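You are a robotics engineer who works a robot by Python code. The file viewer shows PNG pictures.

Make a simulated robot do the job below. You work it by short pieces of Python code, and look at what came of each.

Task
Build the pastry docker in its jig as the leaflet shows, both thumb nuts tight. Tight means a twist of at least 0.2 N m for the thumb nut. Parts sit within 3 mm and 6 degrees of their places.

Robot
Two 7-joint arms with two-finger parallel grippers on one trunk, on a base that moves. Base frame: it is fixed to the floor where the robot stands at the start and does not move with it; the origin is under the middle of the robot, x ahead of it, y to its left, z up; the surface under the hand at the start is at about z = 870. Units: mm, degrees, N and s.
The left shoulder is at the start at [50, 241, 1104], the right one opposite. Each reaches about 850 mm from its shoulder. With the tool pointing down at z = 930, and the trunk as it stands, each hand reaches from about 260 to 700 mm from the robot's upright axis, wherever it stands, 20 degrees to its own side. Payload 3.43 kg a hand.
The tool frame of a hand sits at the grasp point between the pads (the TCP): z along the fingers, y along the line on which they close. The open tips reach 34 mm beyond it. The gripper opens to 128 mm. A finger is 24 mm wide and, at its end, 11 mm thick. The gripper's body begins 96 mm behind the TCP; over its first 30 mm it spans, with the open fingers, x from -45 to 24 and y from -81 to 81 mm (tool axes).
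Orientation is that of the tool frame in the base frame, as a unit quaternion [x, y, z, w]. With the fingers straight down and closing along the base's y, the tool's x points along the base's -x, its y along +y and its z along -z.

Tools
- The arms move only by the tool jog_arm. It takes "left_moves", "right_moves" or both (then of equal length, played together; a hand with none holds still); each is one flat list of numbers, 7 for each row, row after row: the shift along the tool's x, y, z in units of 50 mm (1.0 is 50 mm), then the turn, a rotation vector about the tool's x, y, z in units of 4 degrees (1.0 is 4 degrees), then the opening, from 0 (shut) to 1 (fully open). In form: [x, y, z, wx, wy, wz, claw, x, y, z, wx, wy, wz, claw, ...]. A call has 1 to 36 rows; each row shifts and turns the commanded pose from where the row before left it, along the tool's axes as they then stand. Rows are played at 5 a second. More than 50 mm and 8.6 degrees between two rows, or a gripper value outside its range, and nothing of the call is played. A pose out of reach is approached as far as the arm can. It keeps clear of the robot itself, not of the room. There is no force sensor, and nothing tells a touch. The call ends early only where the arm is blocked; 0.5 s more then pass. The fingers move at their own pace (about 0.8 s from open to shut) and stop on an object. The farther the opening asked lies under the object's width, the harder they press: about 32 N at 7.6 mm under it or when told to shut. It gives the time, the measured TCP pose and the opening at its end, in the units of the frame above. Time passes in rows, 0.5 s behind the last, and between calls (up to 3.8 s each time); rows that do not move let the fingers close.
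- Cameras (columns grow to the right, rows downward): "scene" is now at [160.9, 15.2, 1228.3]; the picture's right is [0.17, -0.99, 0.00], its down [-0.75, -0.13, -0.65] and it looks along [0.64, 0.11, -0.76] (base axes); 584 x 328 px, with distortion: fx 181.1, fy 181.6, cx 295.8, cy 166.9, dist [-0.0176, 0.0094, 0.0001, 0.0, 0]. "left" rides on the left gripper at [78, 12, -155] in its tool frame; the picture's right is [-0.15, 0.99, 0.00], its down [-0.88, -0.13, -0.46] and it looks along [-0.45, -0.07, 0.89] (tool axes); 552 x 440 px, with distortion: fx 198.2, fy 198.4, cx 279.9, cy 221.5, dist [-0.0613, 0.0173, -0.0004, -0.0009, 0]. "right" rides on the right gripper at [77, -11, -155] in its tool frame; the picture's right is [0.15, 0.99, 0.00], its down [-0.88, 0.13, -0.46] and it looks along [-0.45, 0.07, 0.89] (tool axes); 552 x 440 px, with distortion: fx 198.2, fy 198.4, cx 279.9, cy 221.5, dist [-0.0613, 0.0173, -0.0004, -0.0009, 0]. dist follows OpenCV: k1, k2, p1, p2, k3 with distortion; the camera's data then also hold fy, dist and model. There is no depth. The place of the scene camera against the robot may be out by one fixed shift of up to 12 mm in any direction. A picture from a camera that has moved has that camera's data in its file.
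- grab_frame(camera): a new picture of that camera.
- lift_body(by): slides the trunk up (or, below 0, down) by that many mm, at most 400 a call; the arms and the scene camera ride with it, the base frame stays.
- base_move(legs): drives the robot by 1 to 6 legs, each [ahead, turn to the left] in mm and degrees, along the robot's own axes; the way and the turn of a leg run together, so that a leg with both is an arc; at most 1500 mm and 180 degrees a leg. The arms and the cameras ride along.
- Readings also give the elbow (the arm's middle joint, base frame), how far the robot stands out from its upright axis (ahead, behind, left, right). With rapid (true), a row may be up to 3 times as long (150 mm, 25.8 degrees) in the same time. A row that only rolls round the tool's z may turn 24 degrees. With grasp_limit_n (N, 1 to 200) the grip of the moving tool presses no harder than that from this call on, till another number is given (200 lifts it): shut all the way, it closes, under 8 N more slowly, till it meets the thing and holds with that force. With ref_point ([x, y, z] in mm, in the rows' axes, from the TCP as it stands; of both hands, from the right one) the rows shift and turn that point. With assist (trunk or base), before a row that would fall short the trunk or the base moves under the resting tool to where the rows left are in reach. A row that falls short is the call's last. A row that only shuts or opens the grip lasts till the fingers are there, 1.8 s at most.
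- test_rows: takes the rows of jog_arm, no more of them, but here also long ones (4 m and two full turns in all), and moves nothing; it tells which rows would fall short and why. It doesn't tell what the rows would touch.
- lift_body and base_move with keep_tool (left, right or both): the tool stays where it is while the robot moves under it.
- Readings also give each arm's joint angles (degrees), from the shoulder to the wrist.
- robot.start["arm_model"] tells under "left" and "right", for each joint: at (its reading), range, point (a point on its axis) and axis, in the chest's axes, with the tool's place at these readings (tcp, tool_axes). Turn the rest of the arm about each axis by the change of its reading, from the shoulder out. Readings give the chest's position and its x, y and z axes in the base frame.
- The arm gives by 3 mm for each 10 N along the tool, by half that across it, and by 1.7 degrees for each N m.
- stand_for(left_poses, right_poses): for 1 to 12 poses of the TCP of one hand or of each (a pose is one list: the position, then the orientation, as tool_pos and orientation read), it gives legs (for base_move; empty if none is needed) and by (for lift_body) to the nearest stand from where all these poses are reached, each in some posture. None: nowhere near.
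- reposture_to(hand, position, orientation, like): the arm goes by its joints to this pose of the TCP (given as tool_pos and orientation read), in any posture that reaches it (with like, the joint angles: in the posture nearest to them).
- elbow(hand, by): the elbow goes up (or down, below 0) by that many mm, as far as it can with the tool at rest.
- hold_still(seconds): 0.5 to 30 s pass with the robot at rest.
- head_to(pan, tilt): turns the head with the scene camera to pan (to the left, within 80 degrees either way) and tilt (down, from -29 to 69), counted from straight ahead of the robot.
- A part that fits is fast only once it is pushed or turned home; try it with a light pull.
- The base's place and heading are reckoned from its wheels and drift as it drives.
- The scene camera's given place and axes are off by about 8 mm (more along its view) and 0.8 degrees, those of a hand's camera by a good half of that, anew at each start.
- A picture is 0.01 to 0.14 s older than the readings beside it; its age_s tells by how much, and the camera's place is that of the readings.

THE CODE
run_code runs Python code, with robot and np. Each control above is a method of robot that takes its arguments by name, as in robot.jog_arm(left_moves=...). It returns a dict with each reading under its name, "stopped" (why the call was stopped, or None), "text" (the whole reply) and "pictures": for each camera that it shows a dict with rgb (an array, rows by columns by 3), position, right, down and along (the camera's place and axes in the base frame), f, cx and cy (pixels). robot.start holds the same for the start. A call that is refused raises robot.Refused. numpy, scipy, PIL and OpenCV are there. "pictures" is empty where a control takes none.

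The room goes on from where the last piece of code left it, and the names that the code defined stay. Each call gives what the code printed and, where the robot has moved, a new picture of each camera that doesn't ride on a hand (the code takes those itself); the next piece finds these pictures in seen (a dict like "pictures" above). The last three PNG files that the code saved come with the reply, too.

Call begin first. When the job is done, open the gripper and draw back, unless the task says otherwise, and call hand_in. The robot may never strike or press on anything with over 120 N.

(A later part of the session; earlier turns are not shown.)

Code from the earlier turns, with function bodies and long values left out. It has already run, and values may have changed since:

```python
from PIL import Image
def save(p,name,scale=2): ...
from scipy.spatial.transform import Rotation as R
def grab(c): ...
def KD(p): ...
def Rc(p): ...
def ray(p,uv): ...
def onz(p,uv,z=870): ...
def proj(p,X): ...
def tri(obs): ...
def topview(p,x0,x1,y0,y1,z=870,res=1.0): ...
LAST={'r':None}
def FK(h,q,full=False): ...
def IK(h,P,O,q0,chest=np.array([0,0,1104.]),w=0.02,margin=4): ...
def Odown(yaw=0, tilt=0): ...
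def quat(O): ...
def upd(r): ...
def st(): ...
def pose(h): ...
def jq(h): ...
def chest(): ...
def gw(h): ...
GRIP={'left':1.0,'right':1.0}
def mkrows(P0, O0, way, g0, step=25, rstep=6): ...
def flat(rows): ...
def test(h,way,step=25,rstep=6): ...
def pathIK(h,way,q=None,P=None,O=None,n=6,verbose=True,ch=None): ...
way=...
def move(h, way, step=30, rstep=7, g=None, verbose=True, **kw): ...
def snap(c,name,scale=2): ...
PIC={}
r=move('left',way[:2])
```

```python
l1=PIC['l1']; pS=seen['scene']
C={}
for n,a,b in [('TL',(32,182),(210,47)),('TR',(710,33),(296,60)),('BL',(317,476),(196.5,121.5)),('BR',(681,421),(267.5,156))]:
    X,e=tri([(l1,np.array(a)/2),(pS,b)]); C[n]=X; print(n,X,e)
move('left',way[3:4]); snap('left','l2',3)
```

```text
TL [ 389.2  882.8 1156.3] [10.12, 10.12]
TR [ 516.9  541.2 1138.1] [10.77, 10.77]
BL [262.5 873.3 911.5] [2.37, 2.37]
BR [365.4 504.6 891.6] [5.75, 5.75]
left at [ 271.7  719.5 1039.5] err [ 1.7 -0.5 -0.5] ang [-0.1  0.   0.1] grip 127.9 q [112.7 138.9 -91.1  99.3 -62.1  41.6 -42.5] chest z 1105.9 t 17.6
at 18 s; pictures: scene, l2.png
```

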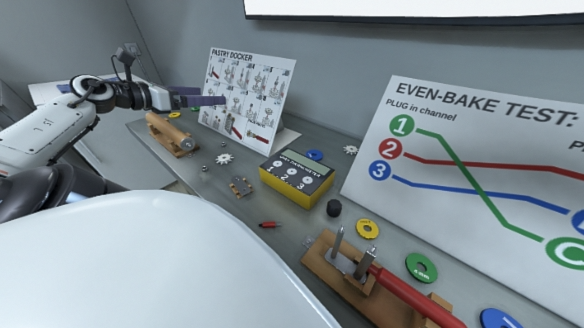

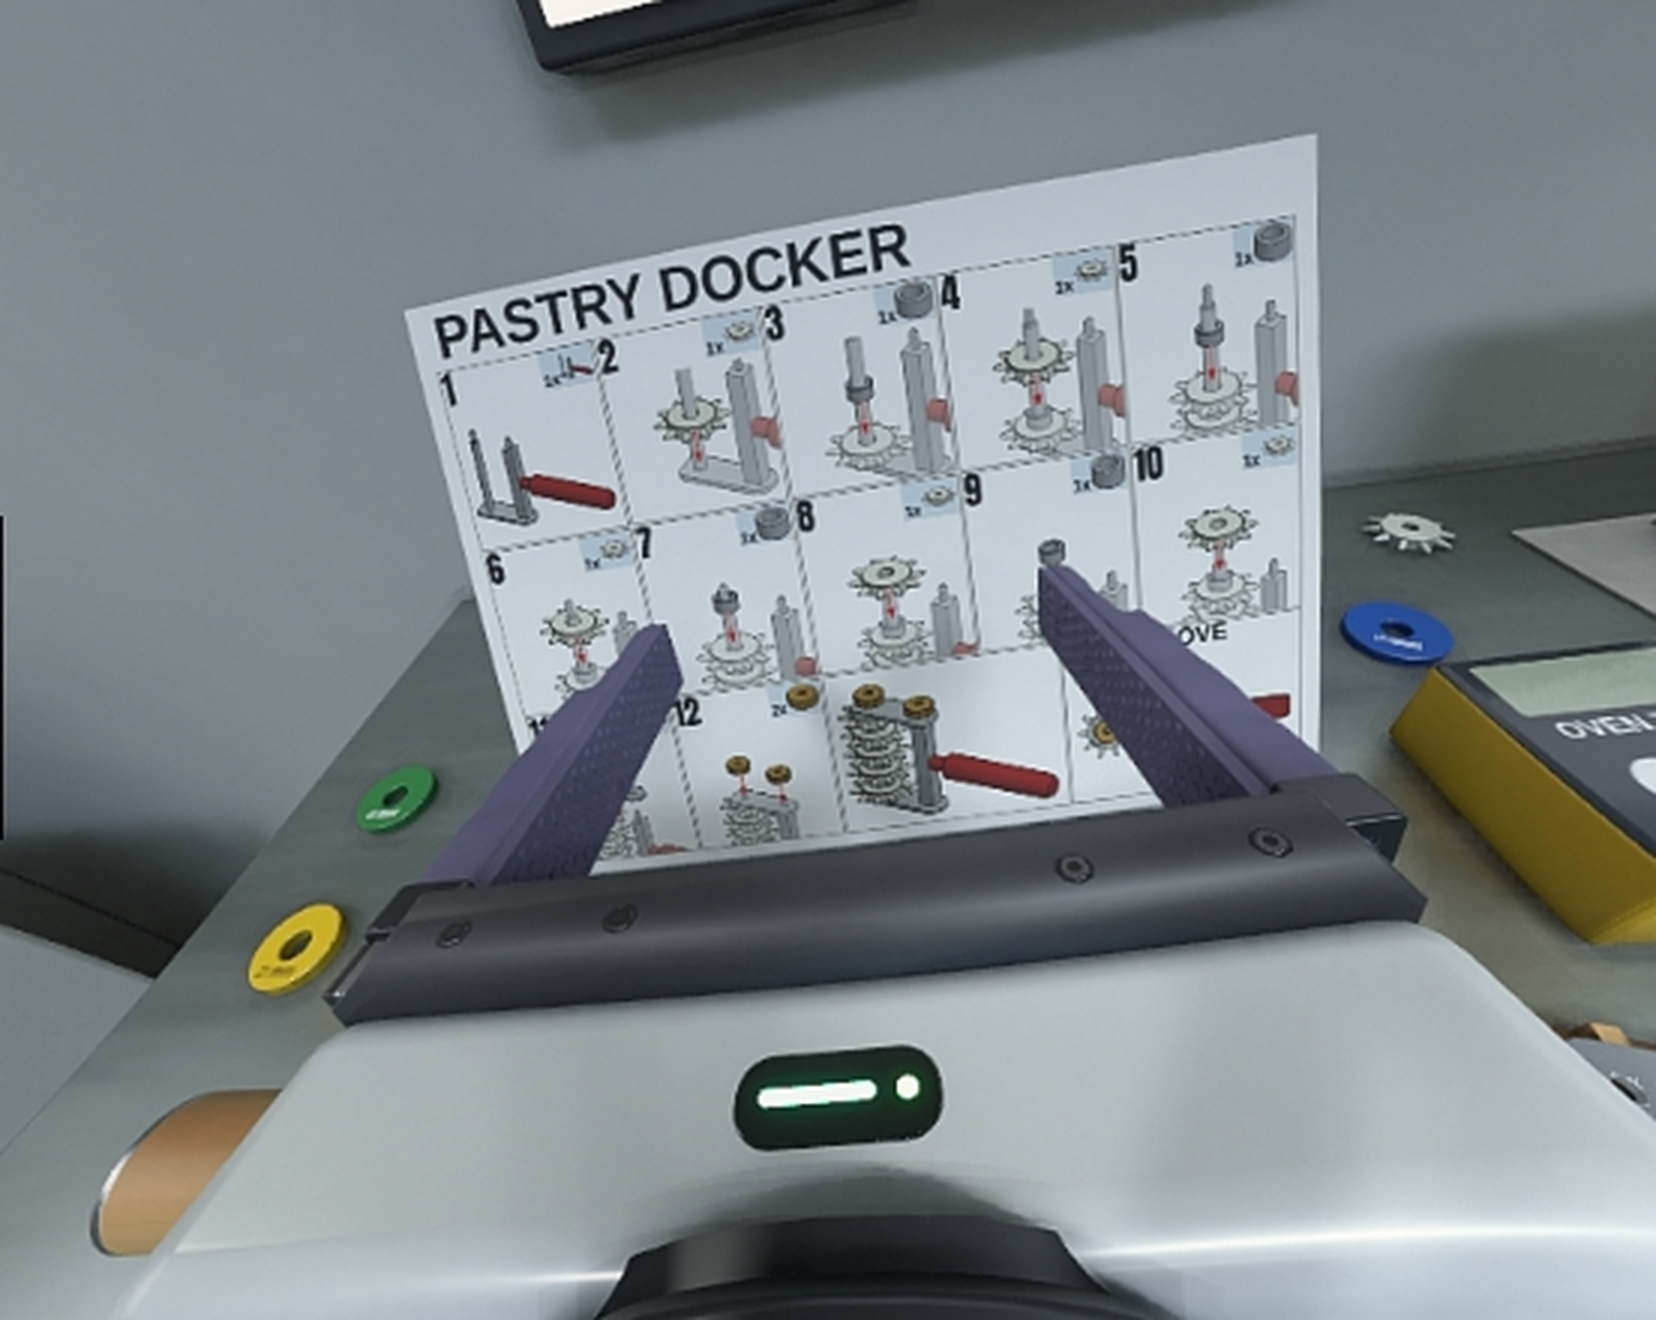

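```python
def crop(p,box,name,scale=6):
    im=Image.fromarray(p['rgb']).crop(box); im=im.resize((im.width*scale,im.height*scale),Image.LANCZOS); im.save(name+'.png')
move('left',[([255,770,1010],Odown(193.6,-58))]); p=grab('left'); PIC['l3']=p; crop(p,(130,40,430,290),'l3',5)
move('left',[([290,620,1000],Odown(193.6,-55))]); p=grab('left'); PIC['l4']=p; crop(p,(130,40,430,290),'l4',5)
```

```text
left at [ 252.3  768.8 1011.4] err [-2.7 -1.2  1.4] ang [-0.3 -0.1  0. ] grip 127.9 q [100.6 129.1 -85.   83.3 -63.3  54.6 -41. ] chest z 1105.9 t 18.7
left at [289.5 622.9 997.9] err [-0.5  2.9 -2.1] ang [ 0.3 -0.2  0.3] grip 127.9 q [ 89.4 139.9 -84.7 120.3 -80.   39.1  -9.1] chest z 1106.2 t 20.3
at 20 s; pictures: scene, l3.png, l4.png
```

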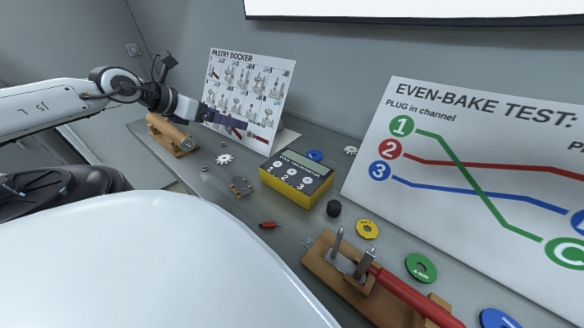

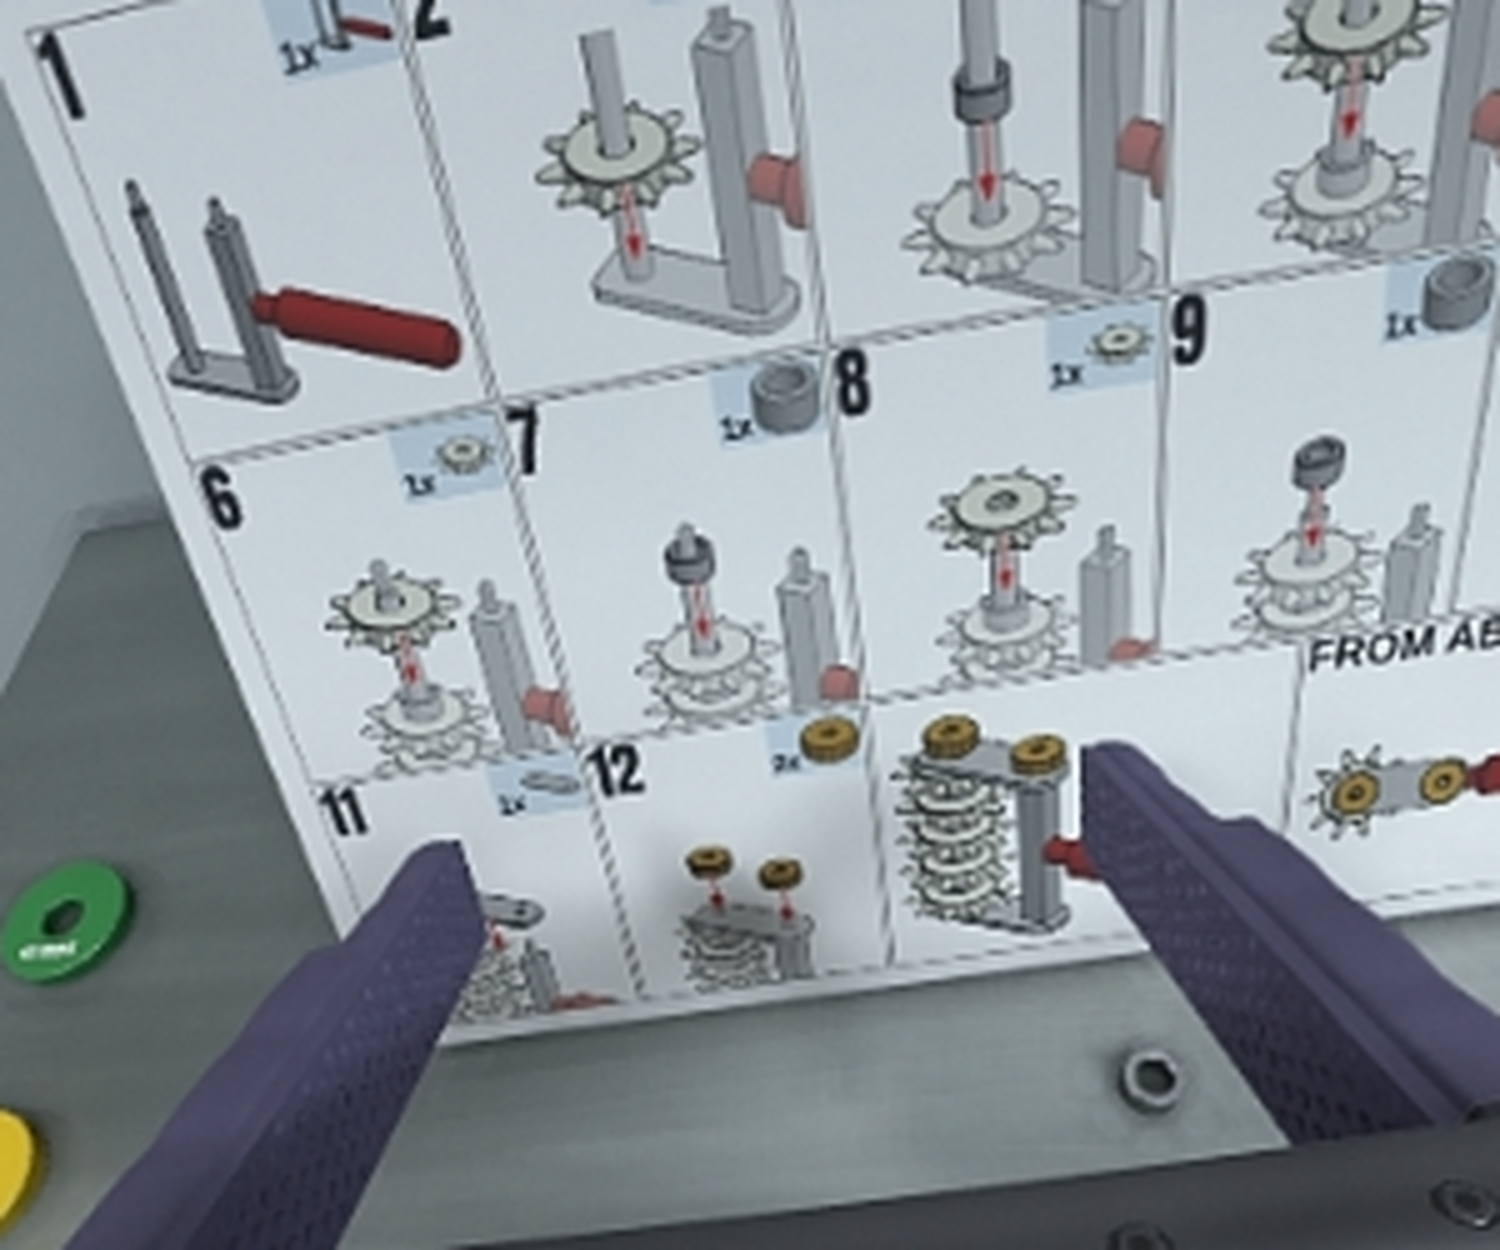

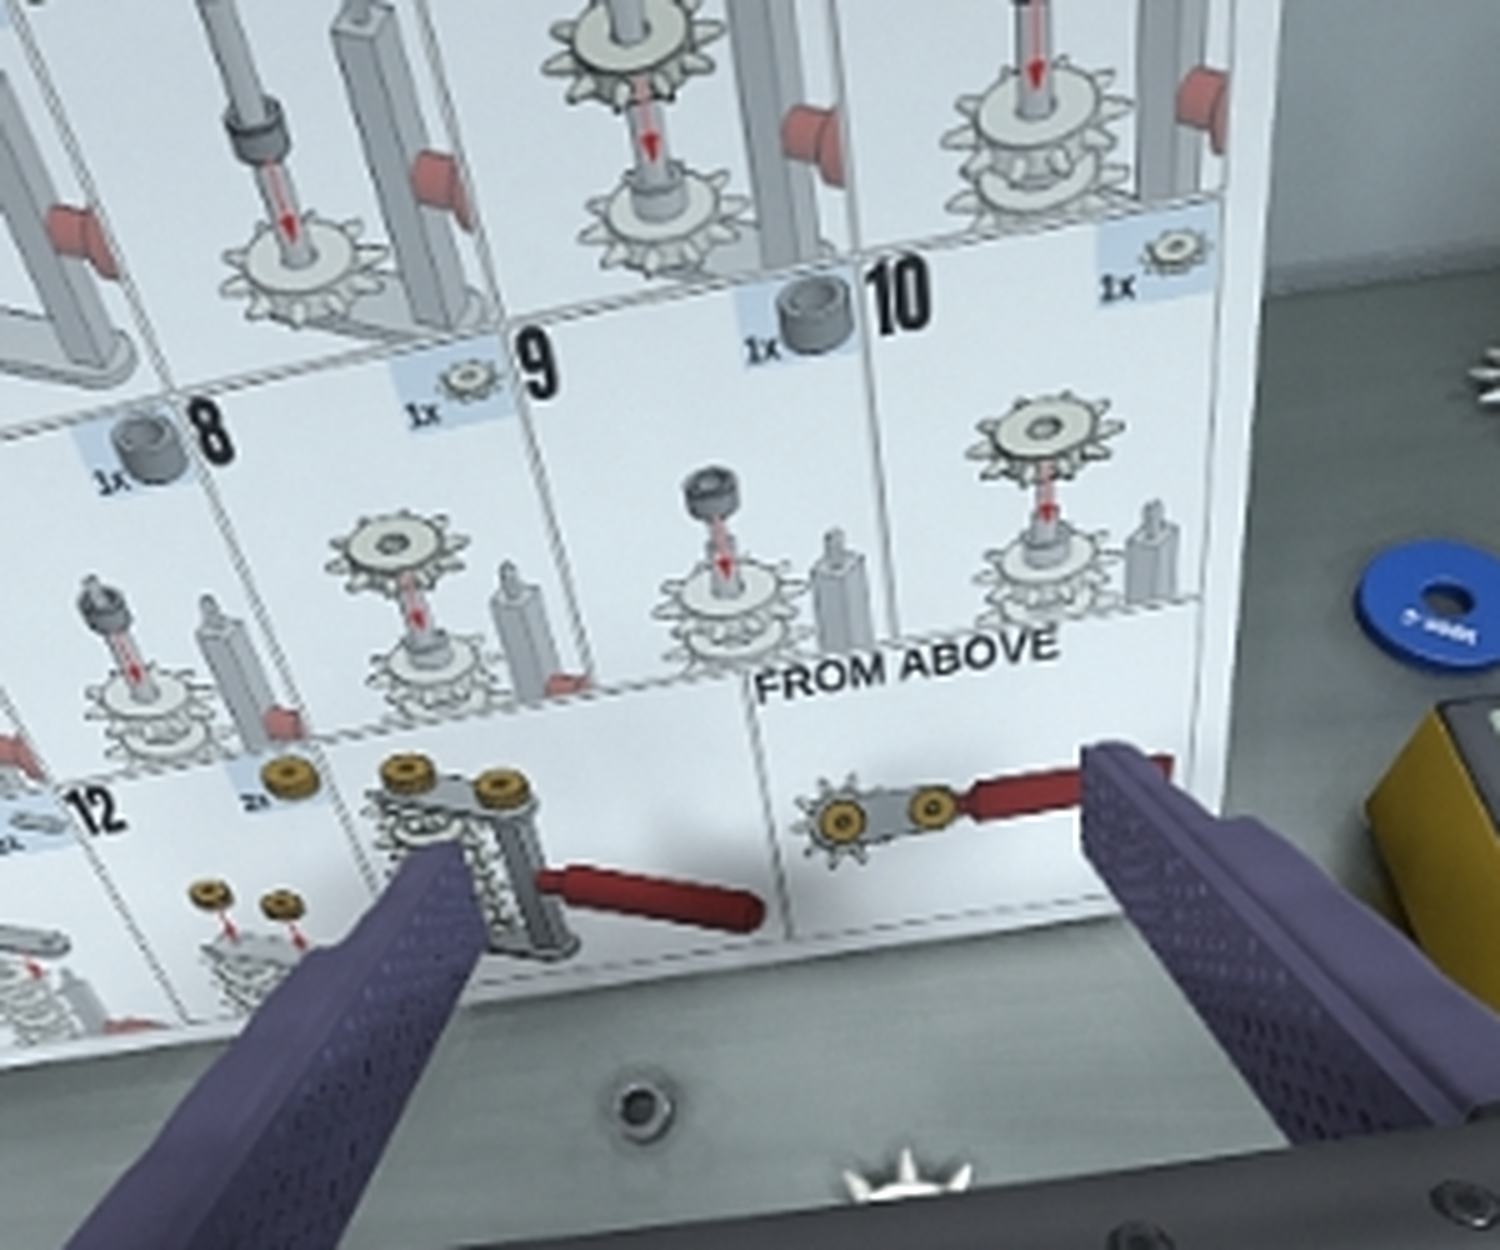

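```python
way=[([260,560,1150],Odown(190,-40)),([330,420,1230],Odown(190,-15)),([500,380,1230],Odown(190,-10))]
print(test('left',way))
move('left',way); snap('left','l5',3)
```

```text
every row is in reach
left at [ 503.1  378.7 1231. ] err [ 3.1 -1.3  1. ] ang [-0.1  0.3 -0.1] grip 127.9 q [-29.9 147.5  43.4  52.7 -51.5 105.   17.4] chest z 1102.1 t 24.3
at 24 s; pictures: scene, l5.png
```

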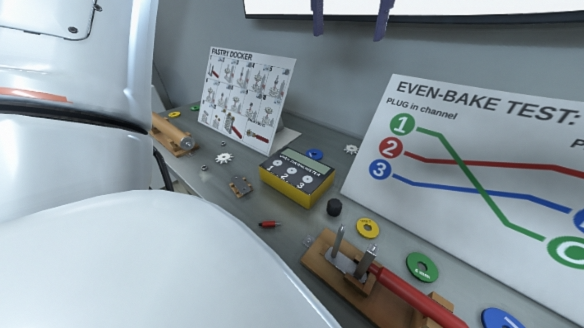

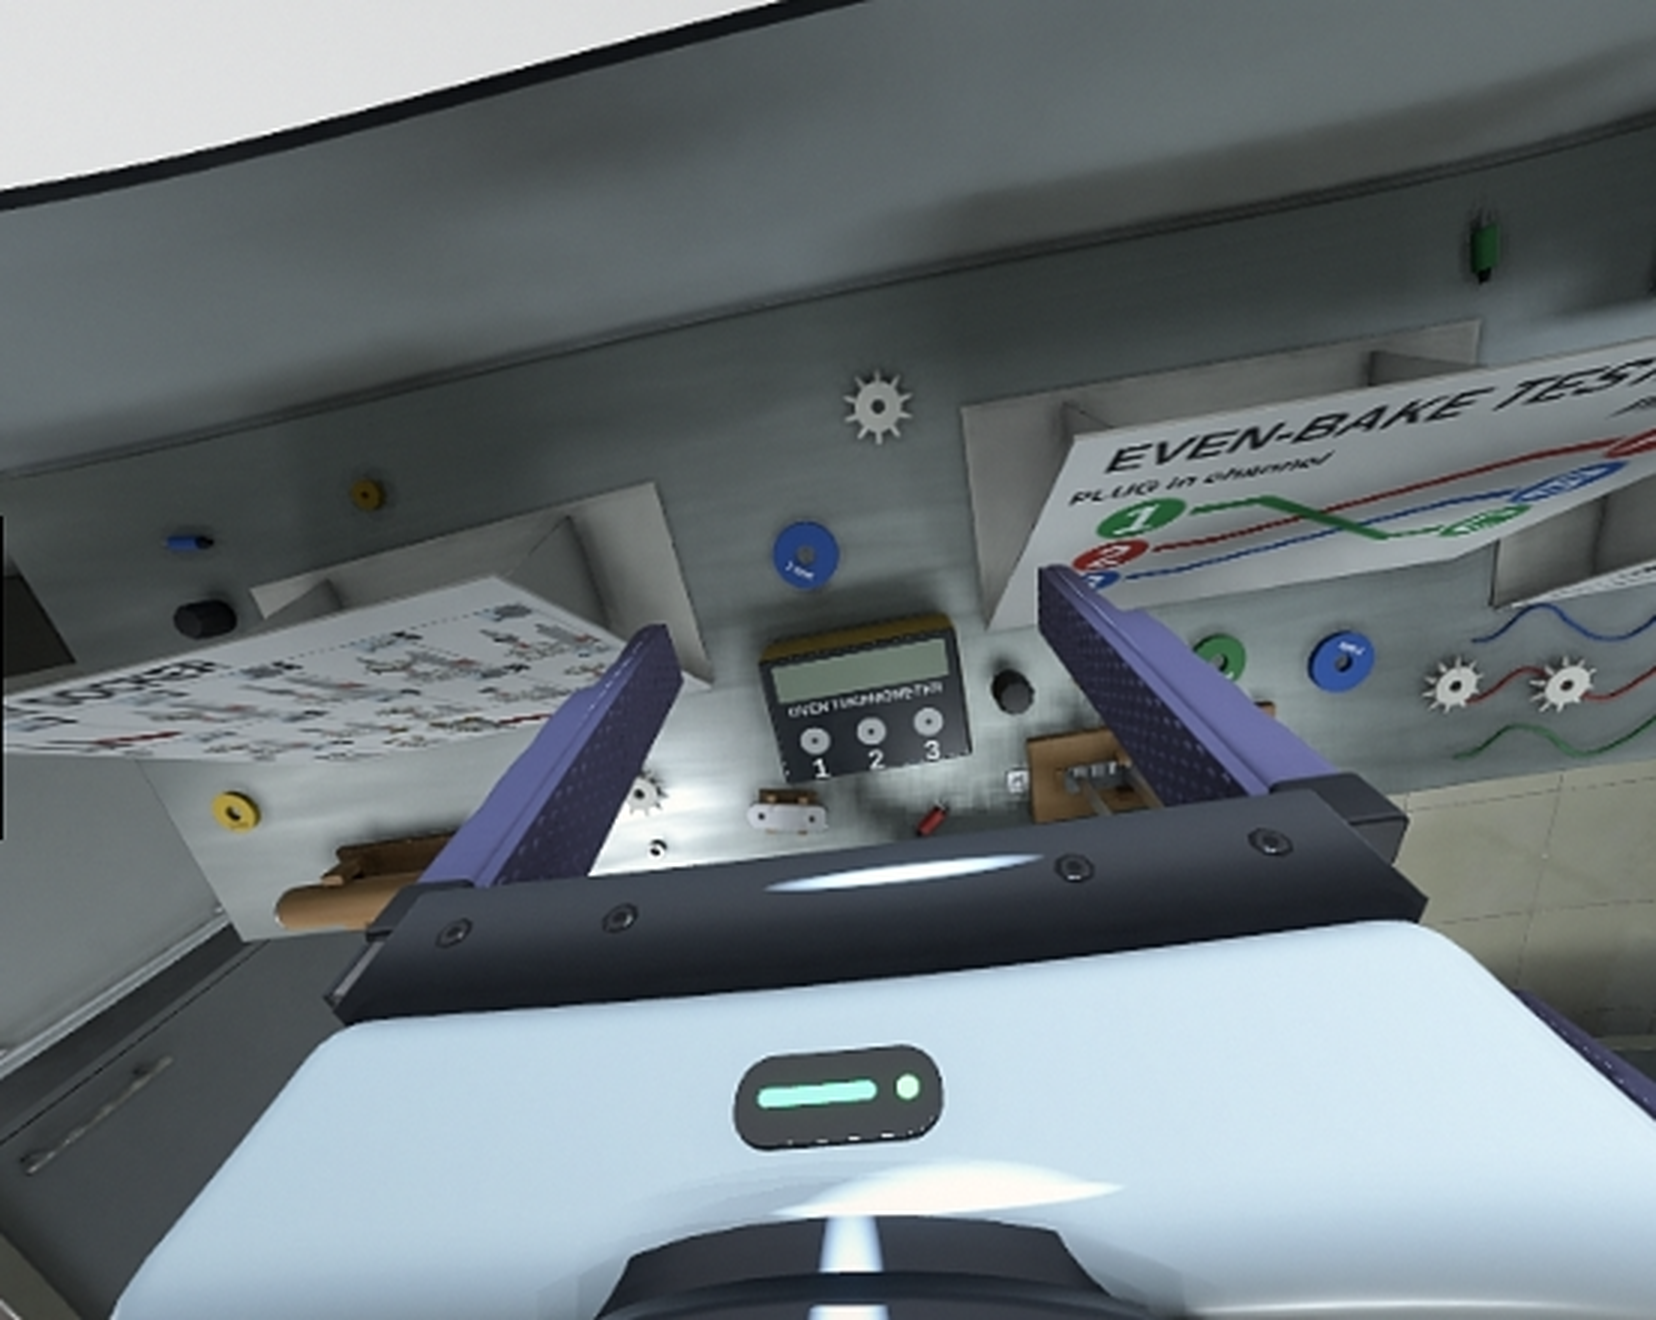

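```python
p=PIC['l5']
A=np.radians(10.2); U=np.array([np.cos(A),np.sin(A),0]); V=np.array([-np.sin(A),np.cos(A),0])
def uv_(X): return np.array([X@U,X@V,X[2]])
for n,uv in dict(nut=(367,493),wheel=(878,406),leafbackR=(655,483),leafbackL=(250,587),leafBR=(712,688),wirbackL=(961,408),wirbackR=(1481,321),wirBL=(988,628),back1=(400,393),back2=(1300,196),knob=(205,620),blueplug=(188,542),green=(1484,245),wheelL=(642,795),plate=(787,816)).items():
    X=onz(p,np.array(uv)/3); print(n,X,uv_(X))
move('left',[([330,420,1230],Odown(190,-15))])
way=[([330,-200,1230],Odown(-80)),([380,-250,1250],Odown(-170,-10)),([560,-250,1230],Odown(-170,-15))]
pathIK('right',way)
print(test('right',way))
```

```text
nut [532.2 812.3 870. ] [667.7 705.2 870. ]
wheel [611. 358. 870.] [664.7 244.1 870. ]
leafbackR [544.7 547.2 870. ] [633.  442.1 870. ]
leafbackL [443.3 950.  870. ] [604.6 856.5 870. ]
leafBR [358.7 503.8 870. ] [442.2 432.3 870. ]
wirbackL [611.7 289.5 870. ] [653.3 176.6 870. ]
wirbackR [ 695.  -125.5  870. ] [ 661.8 -246.6  870. ]
wirBL [426.3 249.1 870. ] [463.7 169.7 870. ]
back1 [615.7 765.7 870. ] [741.6 644.5 870. ]
back2 [774.3  41.7 870. ] [769.5 -96.  870. ]
knob [ 409.1 1006.8  870. ] [580.9 918.5 870. ]
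blueplug [ 484.6 1000.3  870. ] [654.1 898.6 870. ]
green [ 746.5 -108.9  870. ] [ 715.4 -239.3  870. ]
wheelL [239.7 580.6 870. ] [338.8 529.  870. ]
plate [222.7 432.2 870. ] [295.7 386.  870. ]
left at [ 327.4  420.6 1227.9] err [-2.6  0.6 -2.1] ang [-0.  -0.2  0.1] grip 127.9 q [ 13.8 127.3  23.8  93.9 -52.3 105.8  26.9] chest z 1102.5 t 25.9
[ 330. -200. 1230.] q [ 158.8   36.  -114.    89.7  -36.3  111.   -48. ] err 0.0 elbow [ 151.7 -408.8 1343.3] wrist [ 330. -200. 1466.]
[ 380. -250. 1250.] q [ 166.    37.4 -126.7   84.6  -41.6  104.7   27.4] err 0.0 elbow [ 123.3 -416.9 1347.9] wrist [ 339.6 -257.1 1482.4]
[ 560. -250. 1230.] q [ 142.4   21.  -127.6   47.9  -47.9   98.     8.9] err 0.0 elbow [ 239.5 -337.7 1328.8] wrist [ 499.8 -260.5 1457.9]
every row is in reach
at 26 s; pictures: scene
```

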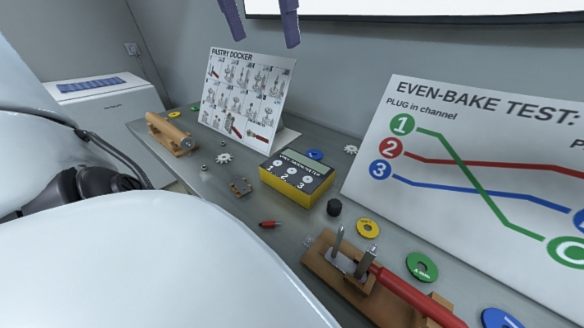

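```python
robot.head_to(pan=-15,tilt=35)
move('right',way[:2]); snap('right','r1',3)
move('right',way[2:]); snap('right','r2',3)
```

```text
right at [ 379.7 -251.8 1250.2] err [-0.3 -1.8  0.2] ang [ 0.   0.2 -0.1] grip 128.1 q [ 161.4   40.  -118.9   85.   -45.4  107.8   30.9] chest z 1103.6 t 33.1
right at [ 560.7 -247.3 1229.6] err [ 0.7  2.7 -0.4] ang [-0.1  0.1  0.1] grip 128.1 q [ 139.7   22.6 -119.6   48.3  -54.4  100.2   11.1] chest z 1102.1 t 34.9
at 35 s; pictures: scene, r1.png, r2.png
```

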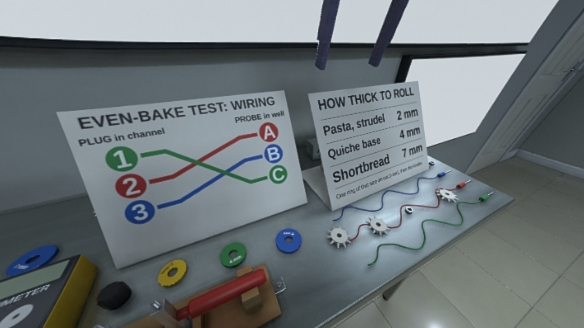

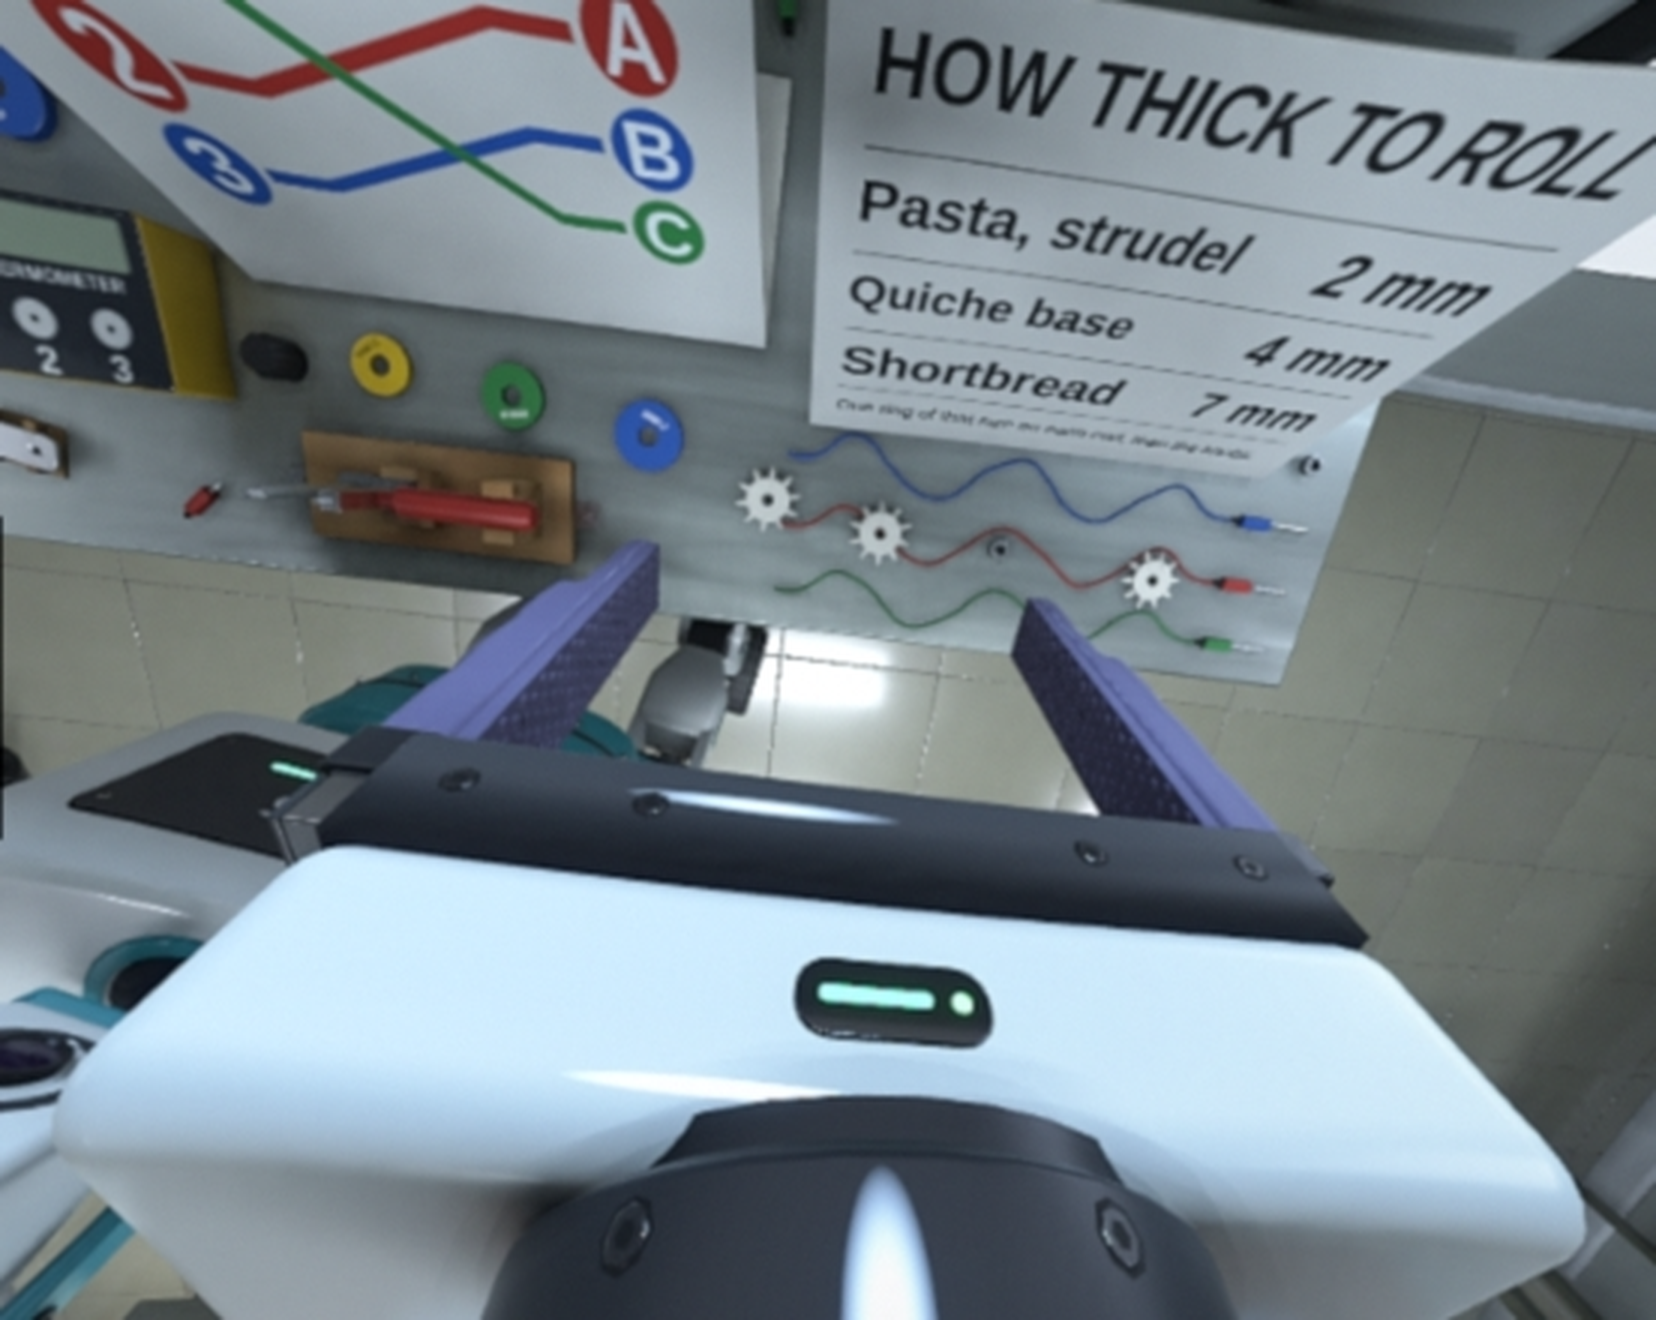

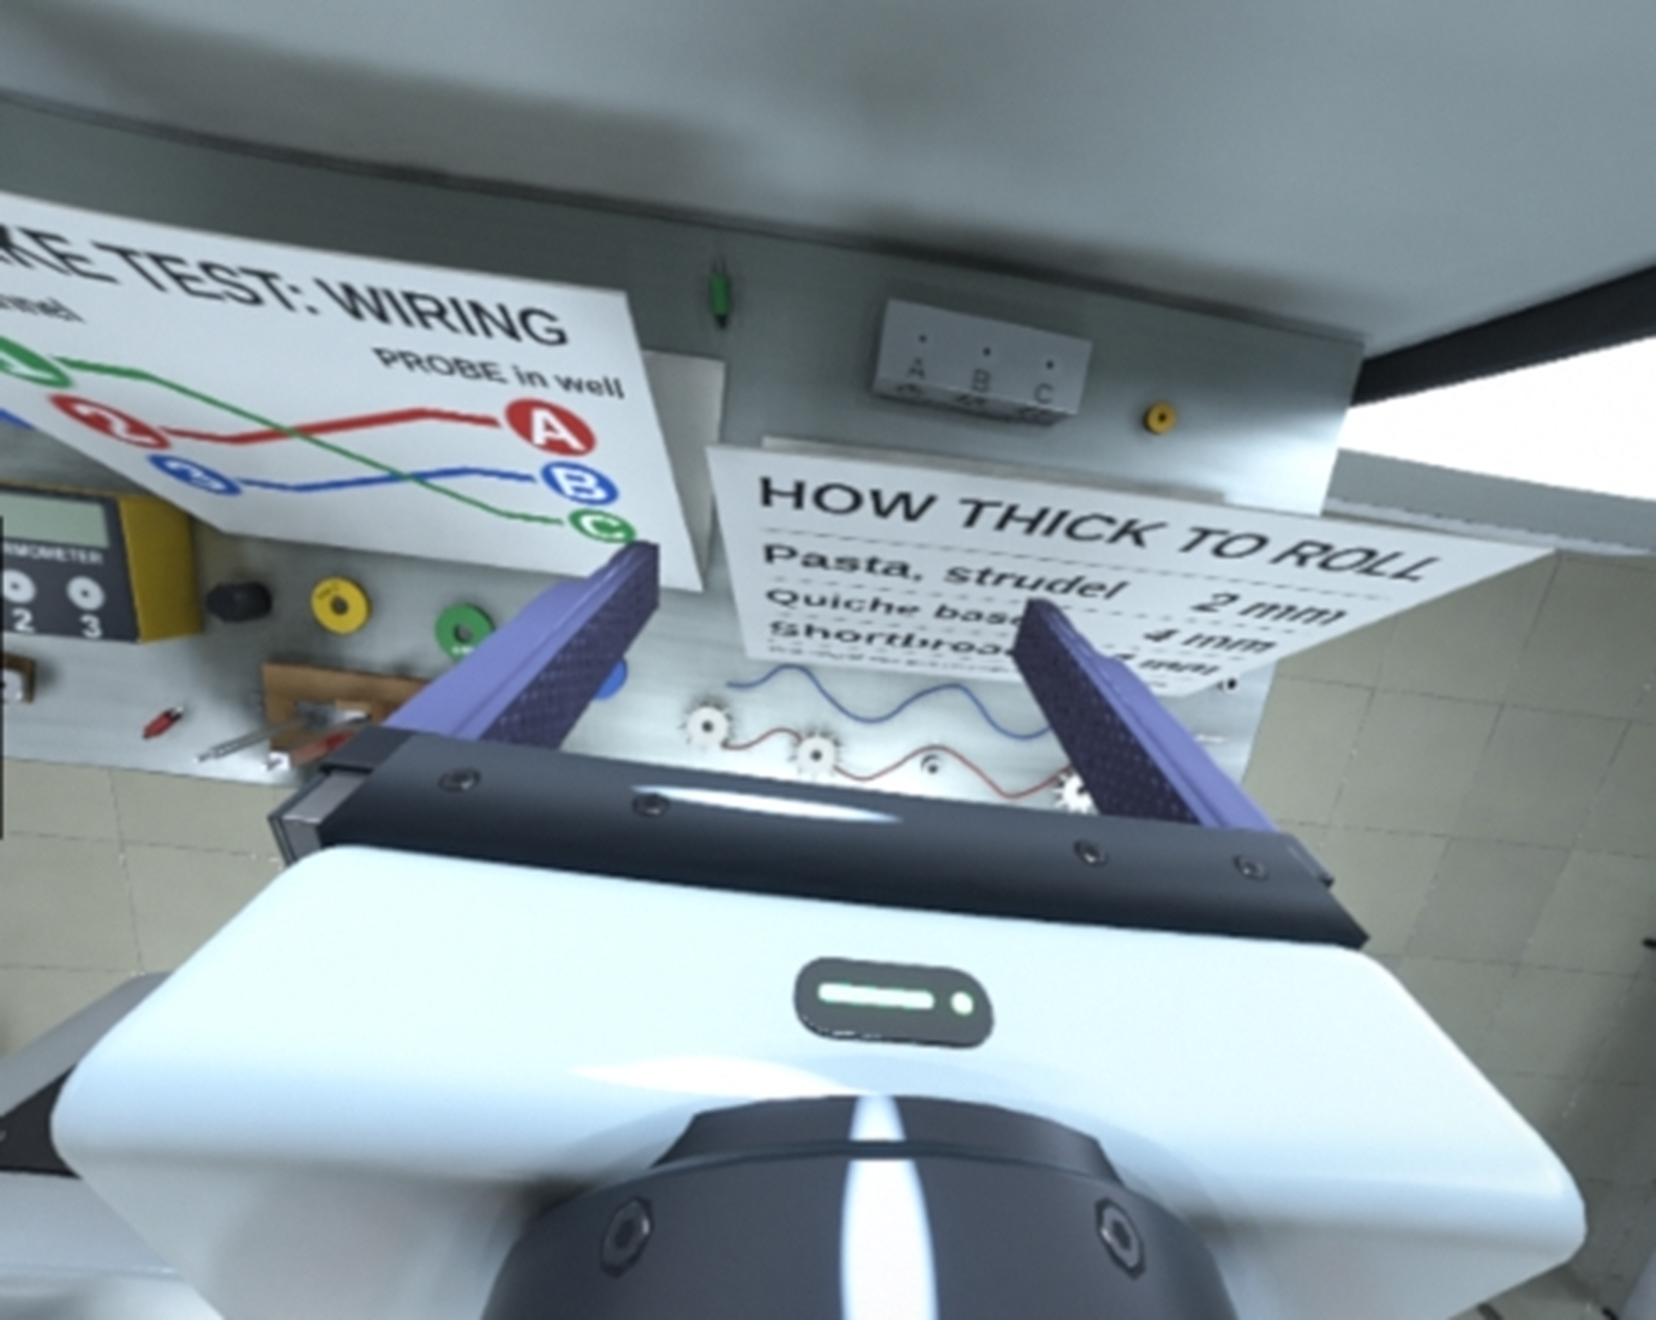

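```python
p=PIC['r2']
for n,uv in dict(nut=(1159,417),corner=(1365,345),back=(720,225),blockFR=(1060,422),thickbackR=(1222,493),thickbackL=(763,437),sp=(932,765),w1=(707,726),w2=(816,755),w3=(1076,795),sp2=(1226,684),green=(720,295)).items():
    X=onz(p,np.array(uv)/3); print(n,X,uv_(X))
CAL={'left':[],'right':[]}
def calshot(h,name=None):
    st(); p=grab(h); p['tool']=pose(h); CAL[h].append(p)
    if name: save(p,name+'.png',2)
    return p
move('right',[([400,-250,1230],Odown(-170,-10))])
ways=[([350,-100,1100],Odown(-170,-15)),([330,40,1080],Odown(-170,-10)),([320,60,1080],Odown(-120,0)),([300,80,1070],Odown(-80,-10))]
pathIK('right',ways); print(test('right',ways))
```

```text
nut [ 785.1 -481.9  870. ] [ 687.3 -613.3  870. ]
corner [ 905.8 -637.4  870. ] [ 778.6 -787.8  870. ]
back [801.7 -80.3 870. ] [ 774.8 -221.   870. ]
blockFR [ 750.9 -399.2  870. ] [ 668.4 -525.8  870. ]
thickbackR [ 745.8 -565.   870. ] [ 633.9 -688.2  870. ]
thickbackL [ 655.9 -161.3  870. ] [ 617.  -274.9  870. ]
sp [ 422.6 -400.2  870. ] [ 345.  -468.7  870. ]
w1 [ 395.6 -185.9  870. ] [ 356.4 -253.   870. ]
w2 [ 399.  -291.1  870. ] [ 341.2 -357.2  870. ]
w3 [ 435.3 -549.3  870. ] [ 331.1 -617.7  870. ]
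sp2 [ 585.4 -648.2  870. ] [ 461.4 -741.6  870. ]
green [751.4 -95.3 870. ] [ 722.6 -226.8  870. ]
right at [ 398.6 -252.8 1231. ] err [-1.4 -2.8  1. ] ang [ 0.1 -0.6  0. ] grip 128.1 q [ 159.1   40.8 -119.6   86.5  -47.7  104.3   30.4] chest z 1103.9 t 36.6
[ 350. -100. 1100.] q [ 157.1   30.4 -116.8  116.9  -47.4   73.9   60.6] err 0.0 elbow [ 166.1 -383.3 1354.9] wrist [ 289.7 -110.6 1327.9]
[ 330.   40. 1080.] q [ 151.     5.  -109.8  100.8  -39.5   71.3   68.4] err 0.0 elbow [ 206.9 -249.9 1372. ] wrist [ 289.5   32.9 1312.4]
[ 320.   60. 1080.] q [137.    2.5 -99.4  90.8 -42.9  84.8  22. ] err 0.0 elbow [ 264.6 -235.3 1328.7] wrist [ 319.9   60.  1316. ]
[ 300.   80. 1070.] q [128.    7.2 -90.3  98.3 -50.4  79.2  -9.5] err 0.0 elbow [ 294.7 -260.7 1294.7] wrist [ 307.1   39.6 1302.4]
every row is in reach
at 37 s; pictures: scene
```

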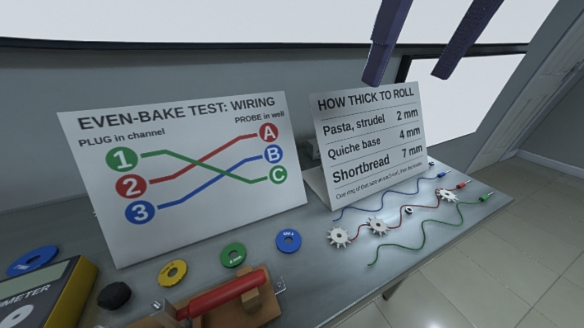

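```python
robot.head_to(pan=15,tilt=50)
for i,w in enumerate(ways):
    move('right',[w]); calshot('right',f'rc{i}')
```

```text
right at [ 348.7  -96.9 1098.4] err [-1.3  3.1 -1.6] ang [-0.1  0.3 -0.2] grip 128.1 q [ 150.4   32.3 -109.3  116.6  -51.7   78.9   64.9] chest z 1103.8 t 39.8
right at [ 330.4   38.8 1079.2] err [ 0.4 -1.2 -0.8] ang [-0.2  0.1  0.1] grip 128.1 q [ 146.1    6.5 -105.2  100.7  -44.9   75.    72.1] chest z 1103.7 t 41.7
right at [ 318.9   59.1 1080.7] err [-1.1 -0.9  0.7] ang [0.1 0.1 0.3] grip 128.1 q [132.3   3.3 -94.2  90.9 -47.7  88.5  25.2] chest z 1103.7 t 44.2
right at [ 301.8   79.6 1070.2] err [ 1.8 -0.4  0.2] ang [0.1 0.1 0. ] grip 128.1 q [123.3   7.2 -85.6  98.1 -54.8  83.1  -6.9] chest z 1103.9 t 46.3
at 47 s; pictures: scene, rc1.png, rc2.png, rc3.png
```

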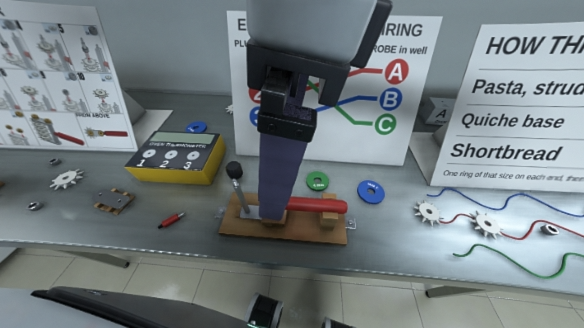

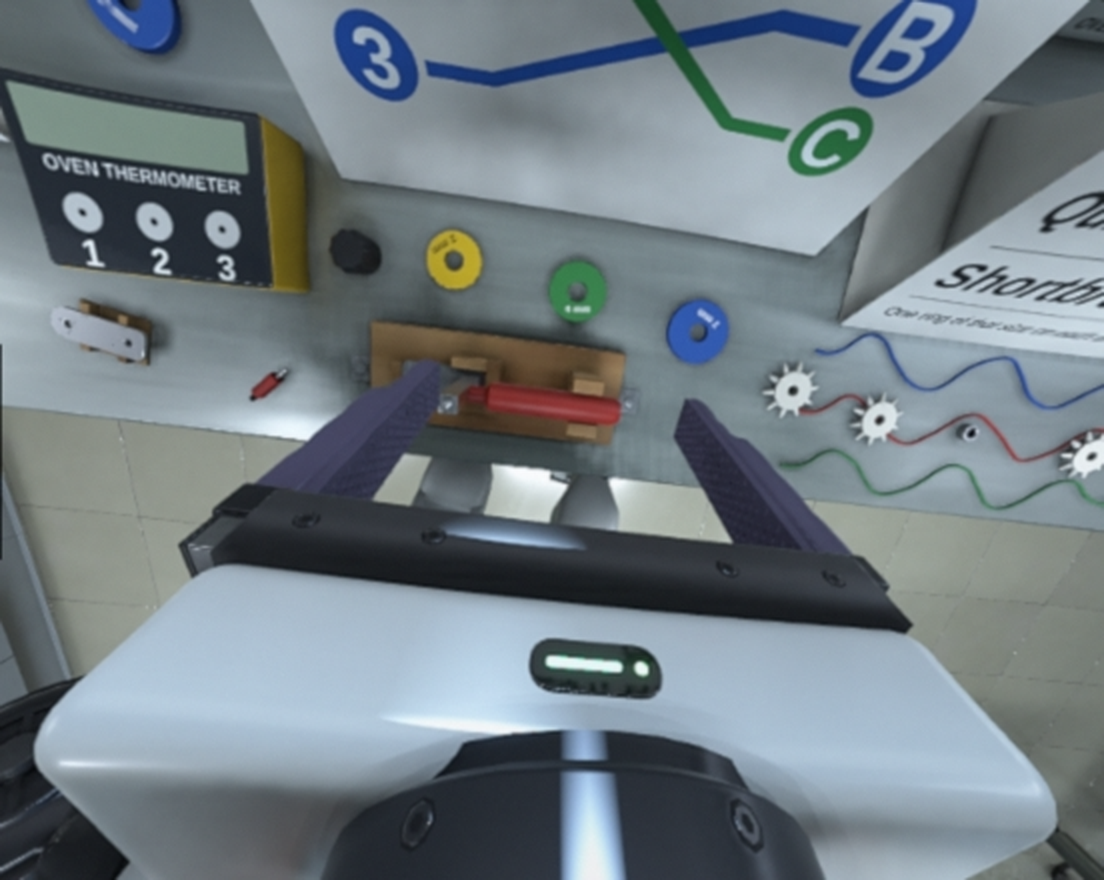

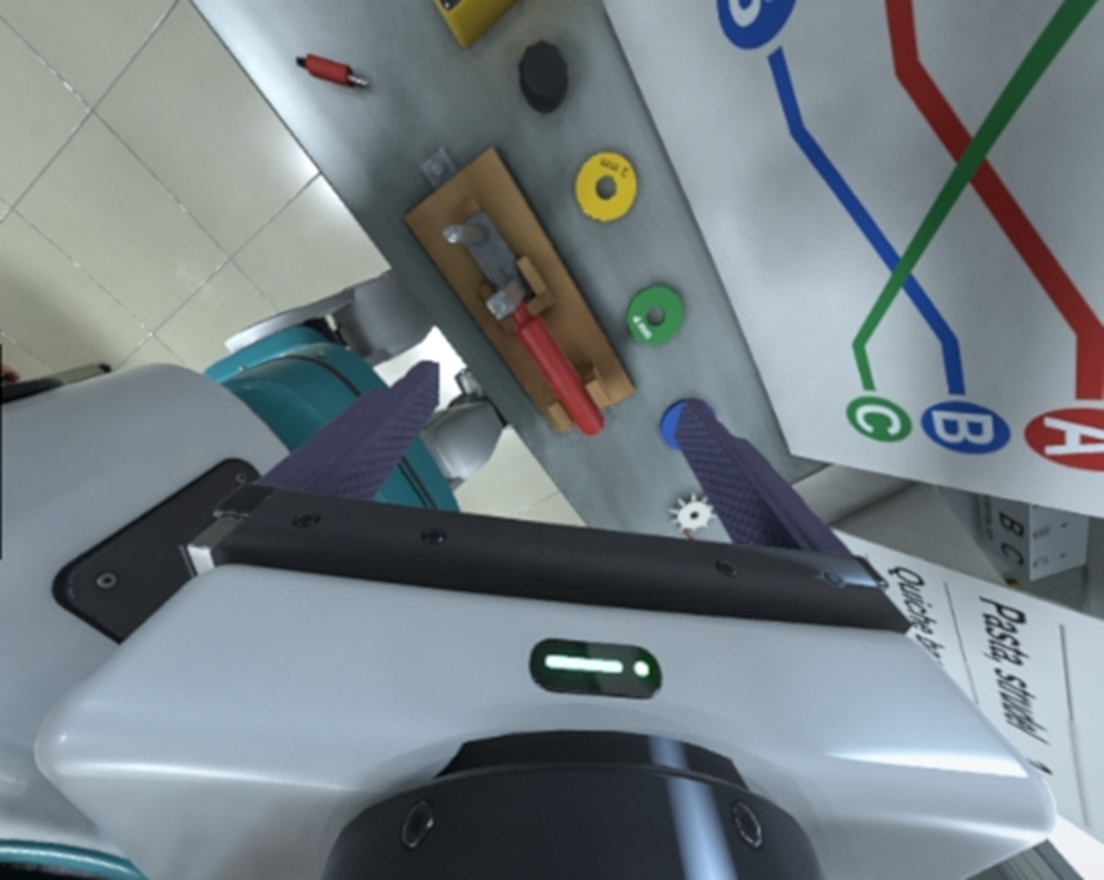

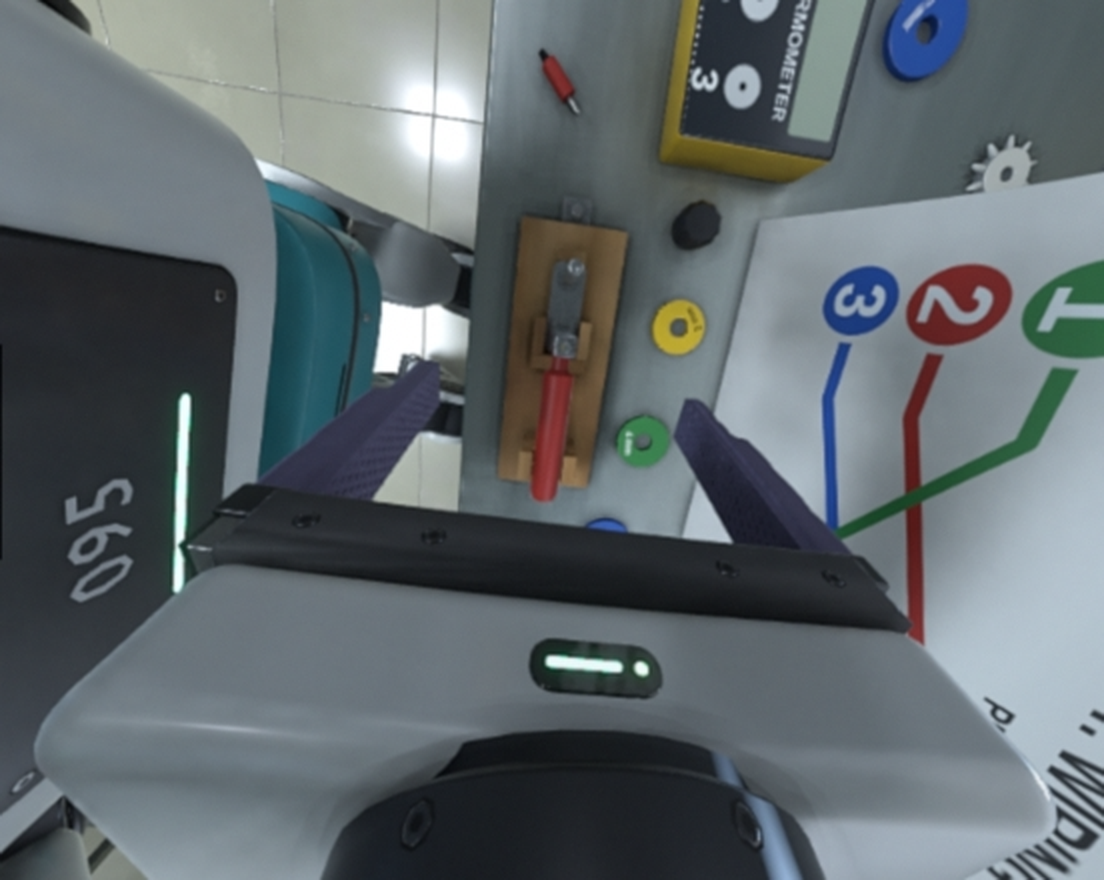

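```python
ways=[([340,100,1080],Odown(-30,0)),([370,60,1060],Odown(10,10)),([350,-20,1040],Odown(-60,-15)),([370,-60,1000],Odown(-100,-15)),([380,-120,1000],Odown(-160,-10))]
pathIK('right',ways); print(test('right',ways))
for i,w in enumerate(ways):
    move('right',[w]); calshot('right',f'rd{i}')
```

```text
[ 340.  100. 1080.] q [119.7  -5.2 -82.5  79.1 -61.5  99.3 -61.3] err 0.0 elbow [ 315.5 -194.  1258. ] wrist [ 340.  100. 1316.]
[ 370.   60. 1060.] q [115.6   4.  -81.2  93.3 -73.6  96.9 -98. ] err 0.0 elbow [ 328.9 -243.3 1240.8] wrist [ 329.7   52.9 1292.4]
[ 350.  -20. 1040.] q [112.5  26.4 -85.4 104.4 -57.1  87.  -38.9] err 0.0 elbow [ 314.3 -361.4 1215. ] wrist [ 380.5  -72.9 1268. ]
[ 370.  -60. 1000.] q [115.6  36.8 -94.2 116.6 -66.5  76.   -0.8] err 0.0 elbow [ 285.4 -411.3 1214.8] wrist [ 359.3 -120.2 1227.9]
[ 380. -120. 1000.] q [ 126.5   39.  -104.1  120.8  -69.5   79.3   58.1] err 0.0 elbow [ 256.3 -421.8 1250.5] wrist [ 341.4 -134.  1232.4]
every row is in reach
right at [ 338.1  101.1 1079.7] err [-1.9  1.1 -0.3] ang [-0.2  0.1  0.3] grip 128.1 q [119.4  -5.3 -82.   79.2 -61.8  99.7 -61.3] chest z 1104.4 t 48.7
right at [ 370.3   59.1 1060. ] err [ 0.3 -0.9  0. ] ang [-0.1 -0.   0. ] grip 128.1 q [115.5   4.2 -81.   93.4 -73.8  97.1 -98.1] chest z 1104.3 t 50.8
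right at [ 350.1  -18.4 1040. ] err [0.1 1.6 0. ] ang [-0.1  0.1  0.1] grip 128.1 q [111.9  26.  -84.8 104.  -57.6  87.5 -38.7] chest z 1103.6 t 53.9
right at [ 369.9  -59.8 1000. ] err [-0.1  0.2  0. ] ang [-0.1  0.1  0.1] grip 128.1 q [115.1  37.  -93.5 116.3 -66.5  76.6  -1.1] chest z 1103.3 t 55.9
right at [ 381.1 -121.4 1001. ] err [ 1.1 -1.4  1. ] ang [-0.1 -0.2 -0.1] grip 128.1 q [ 126.2   39.4 -103.5  120.6  -69.8   79.9   58. ] chest z 1103.8 t 58.7
at 59 s; pictures: scene, rd2.png, rd3.png, rd4.png
```

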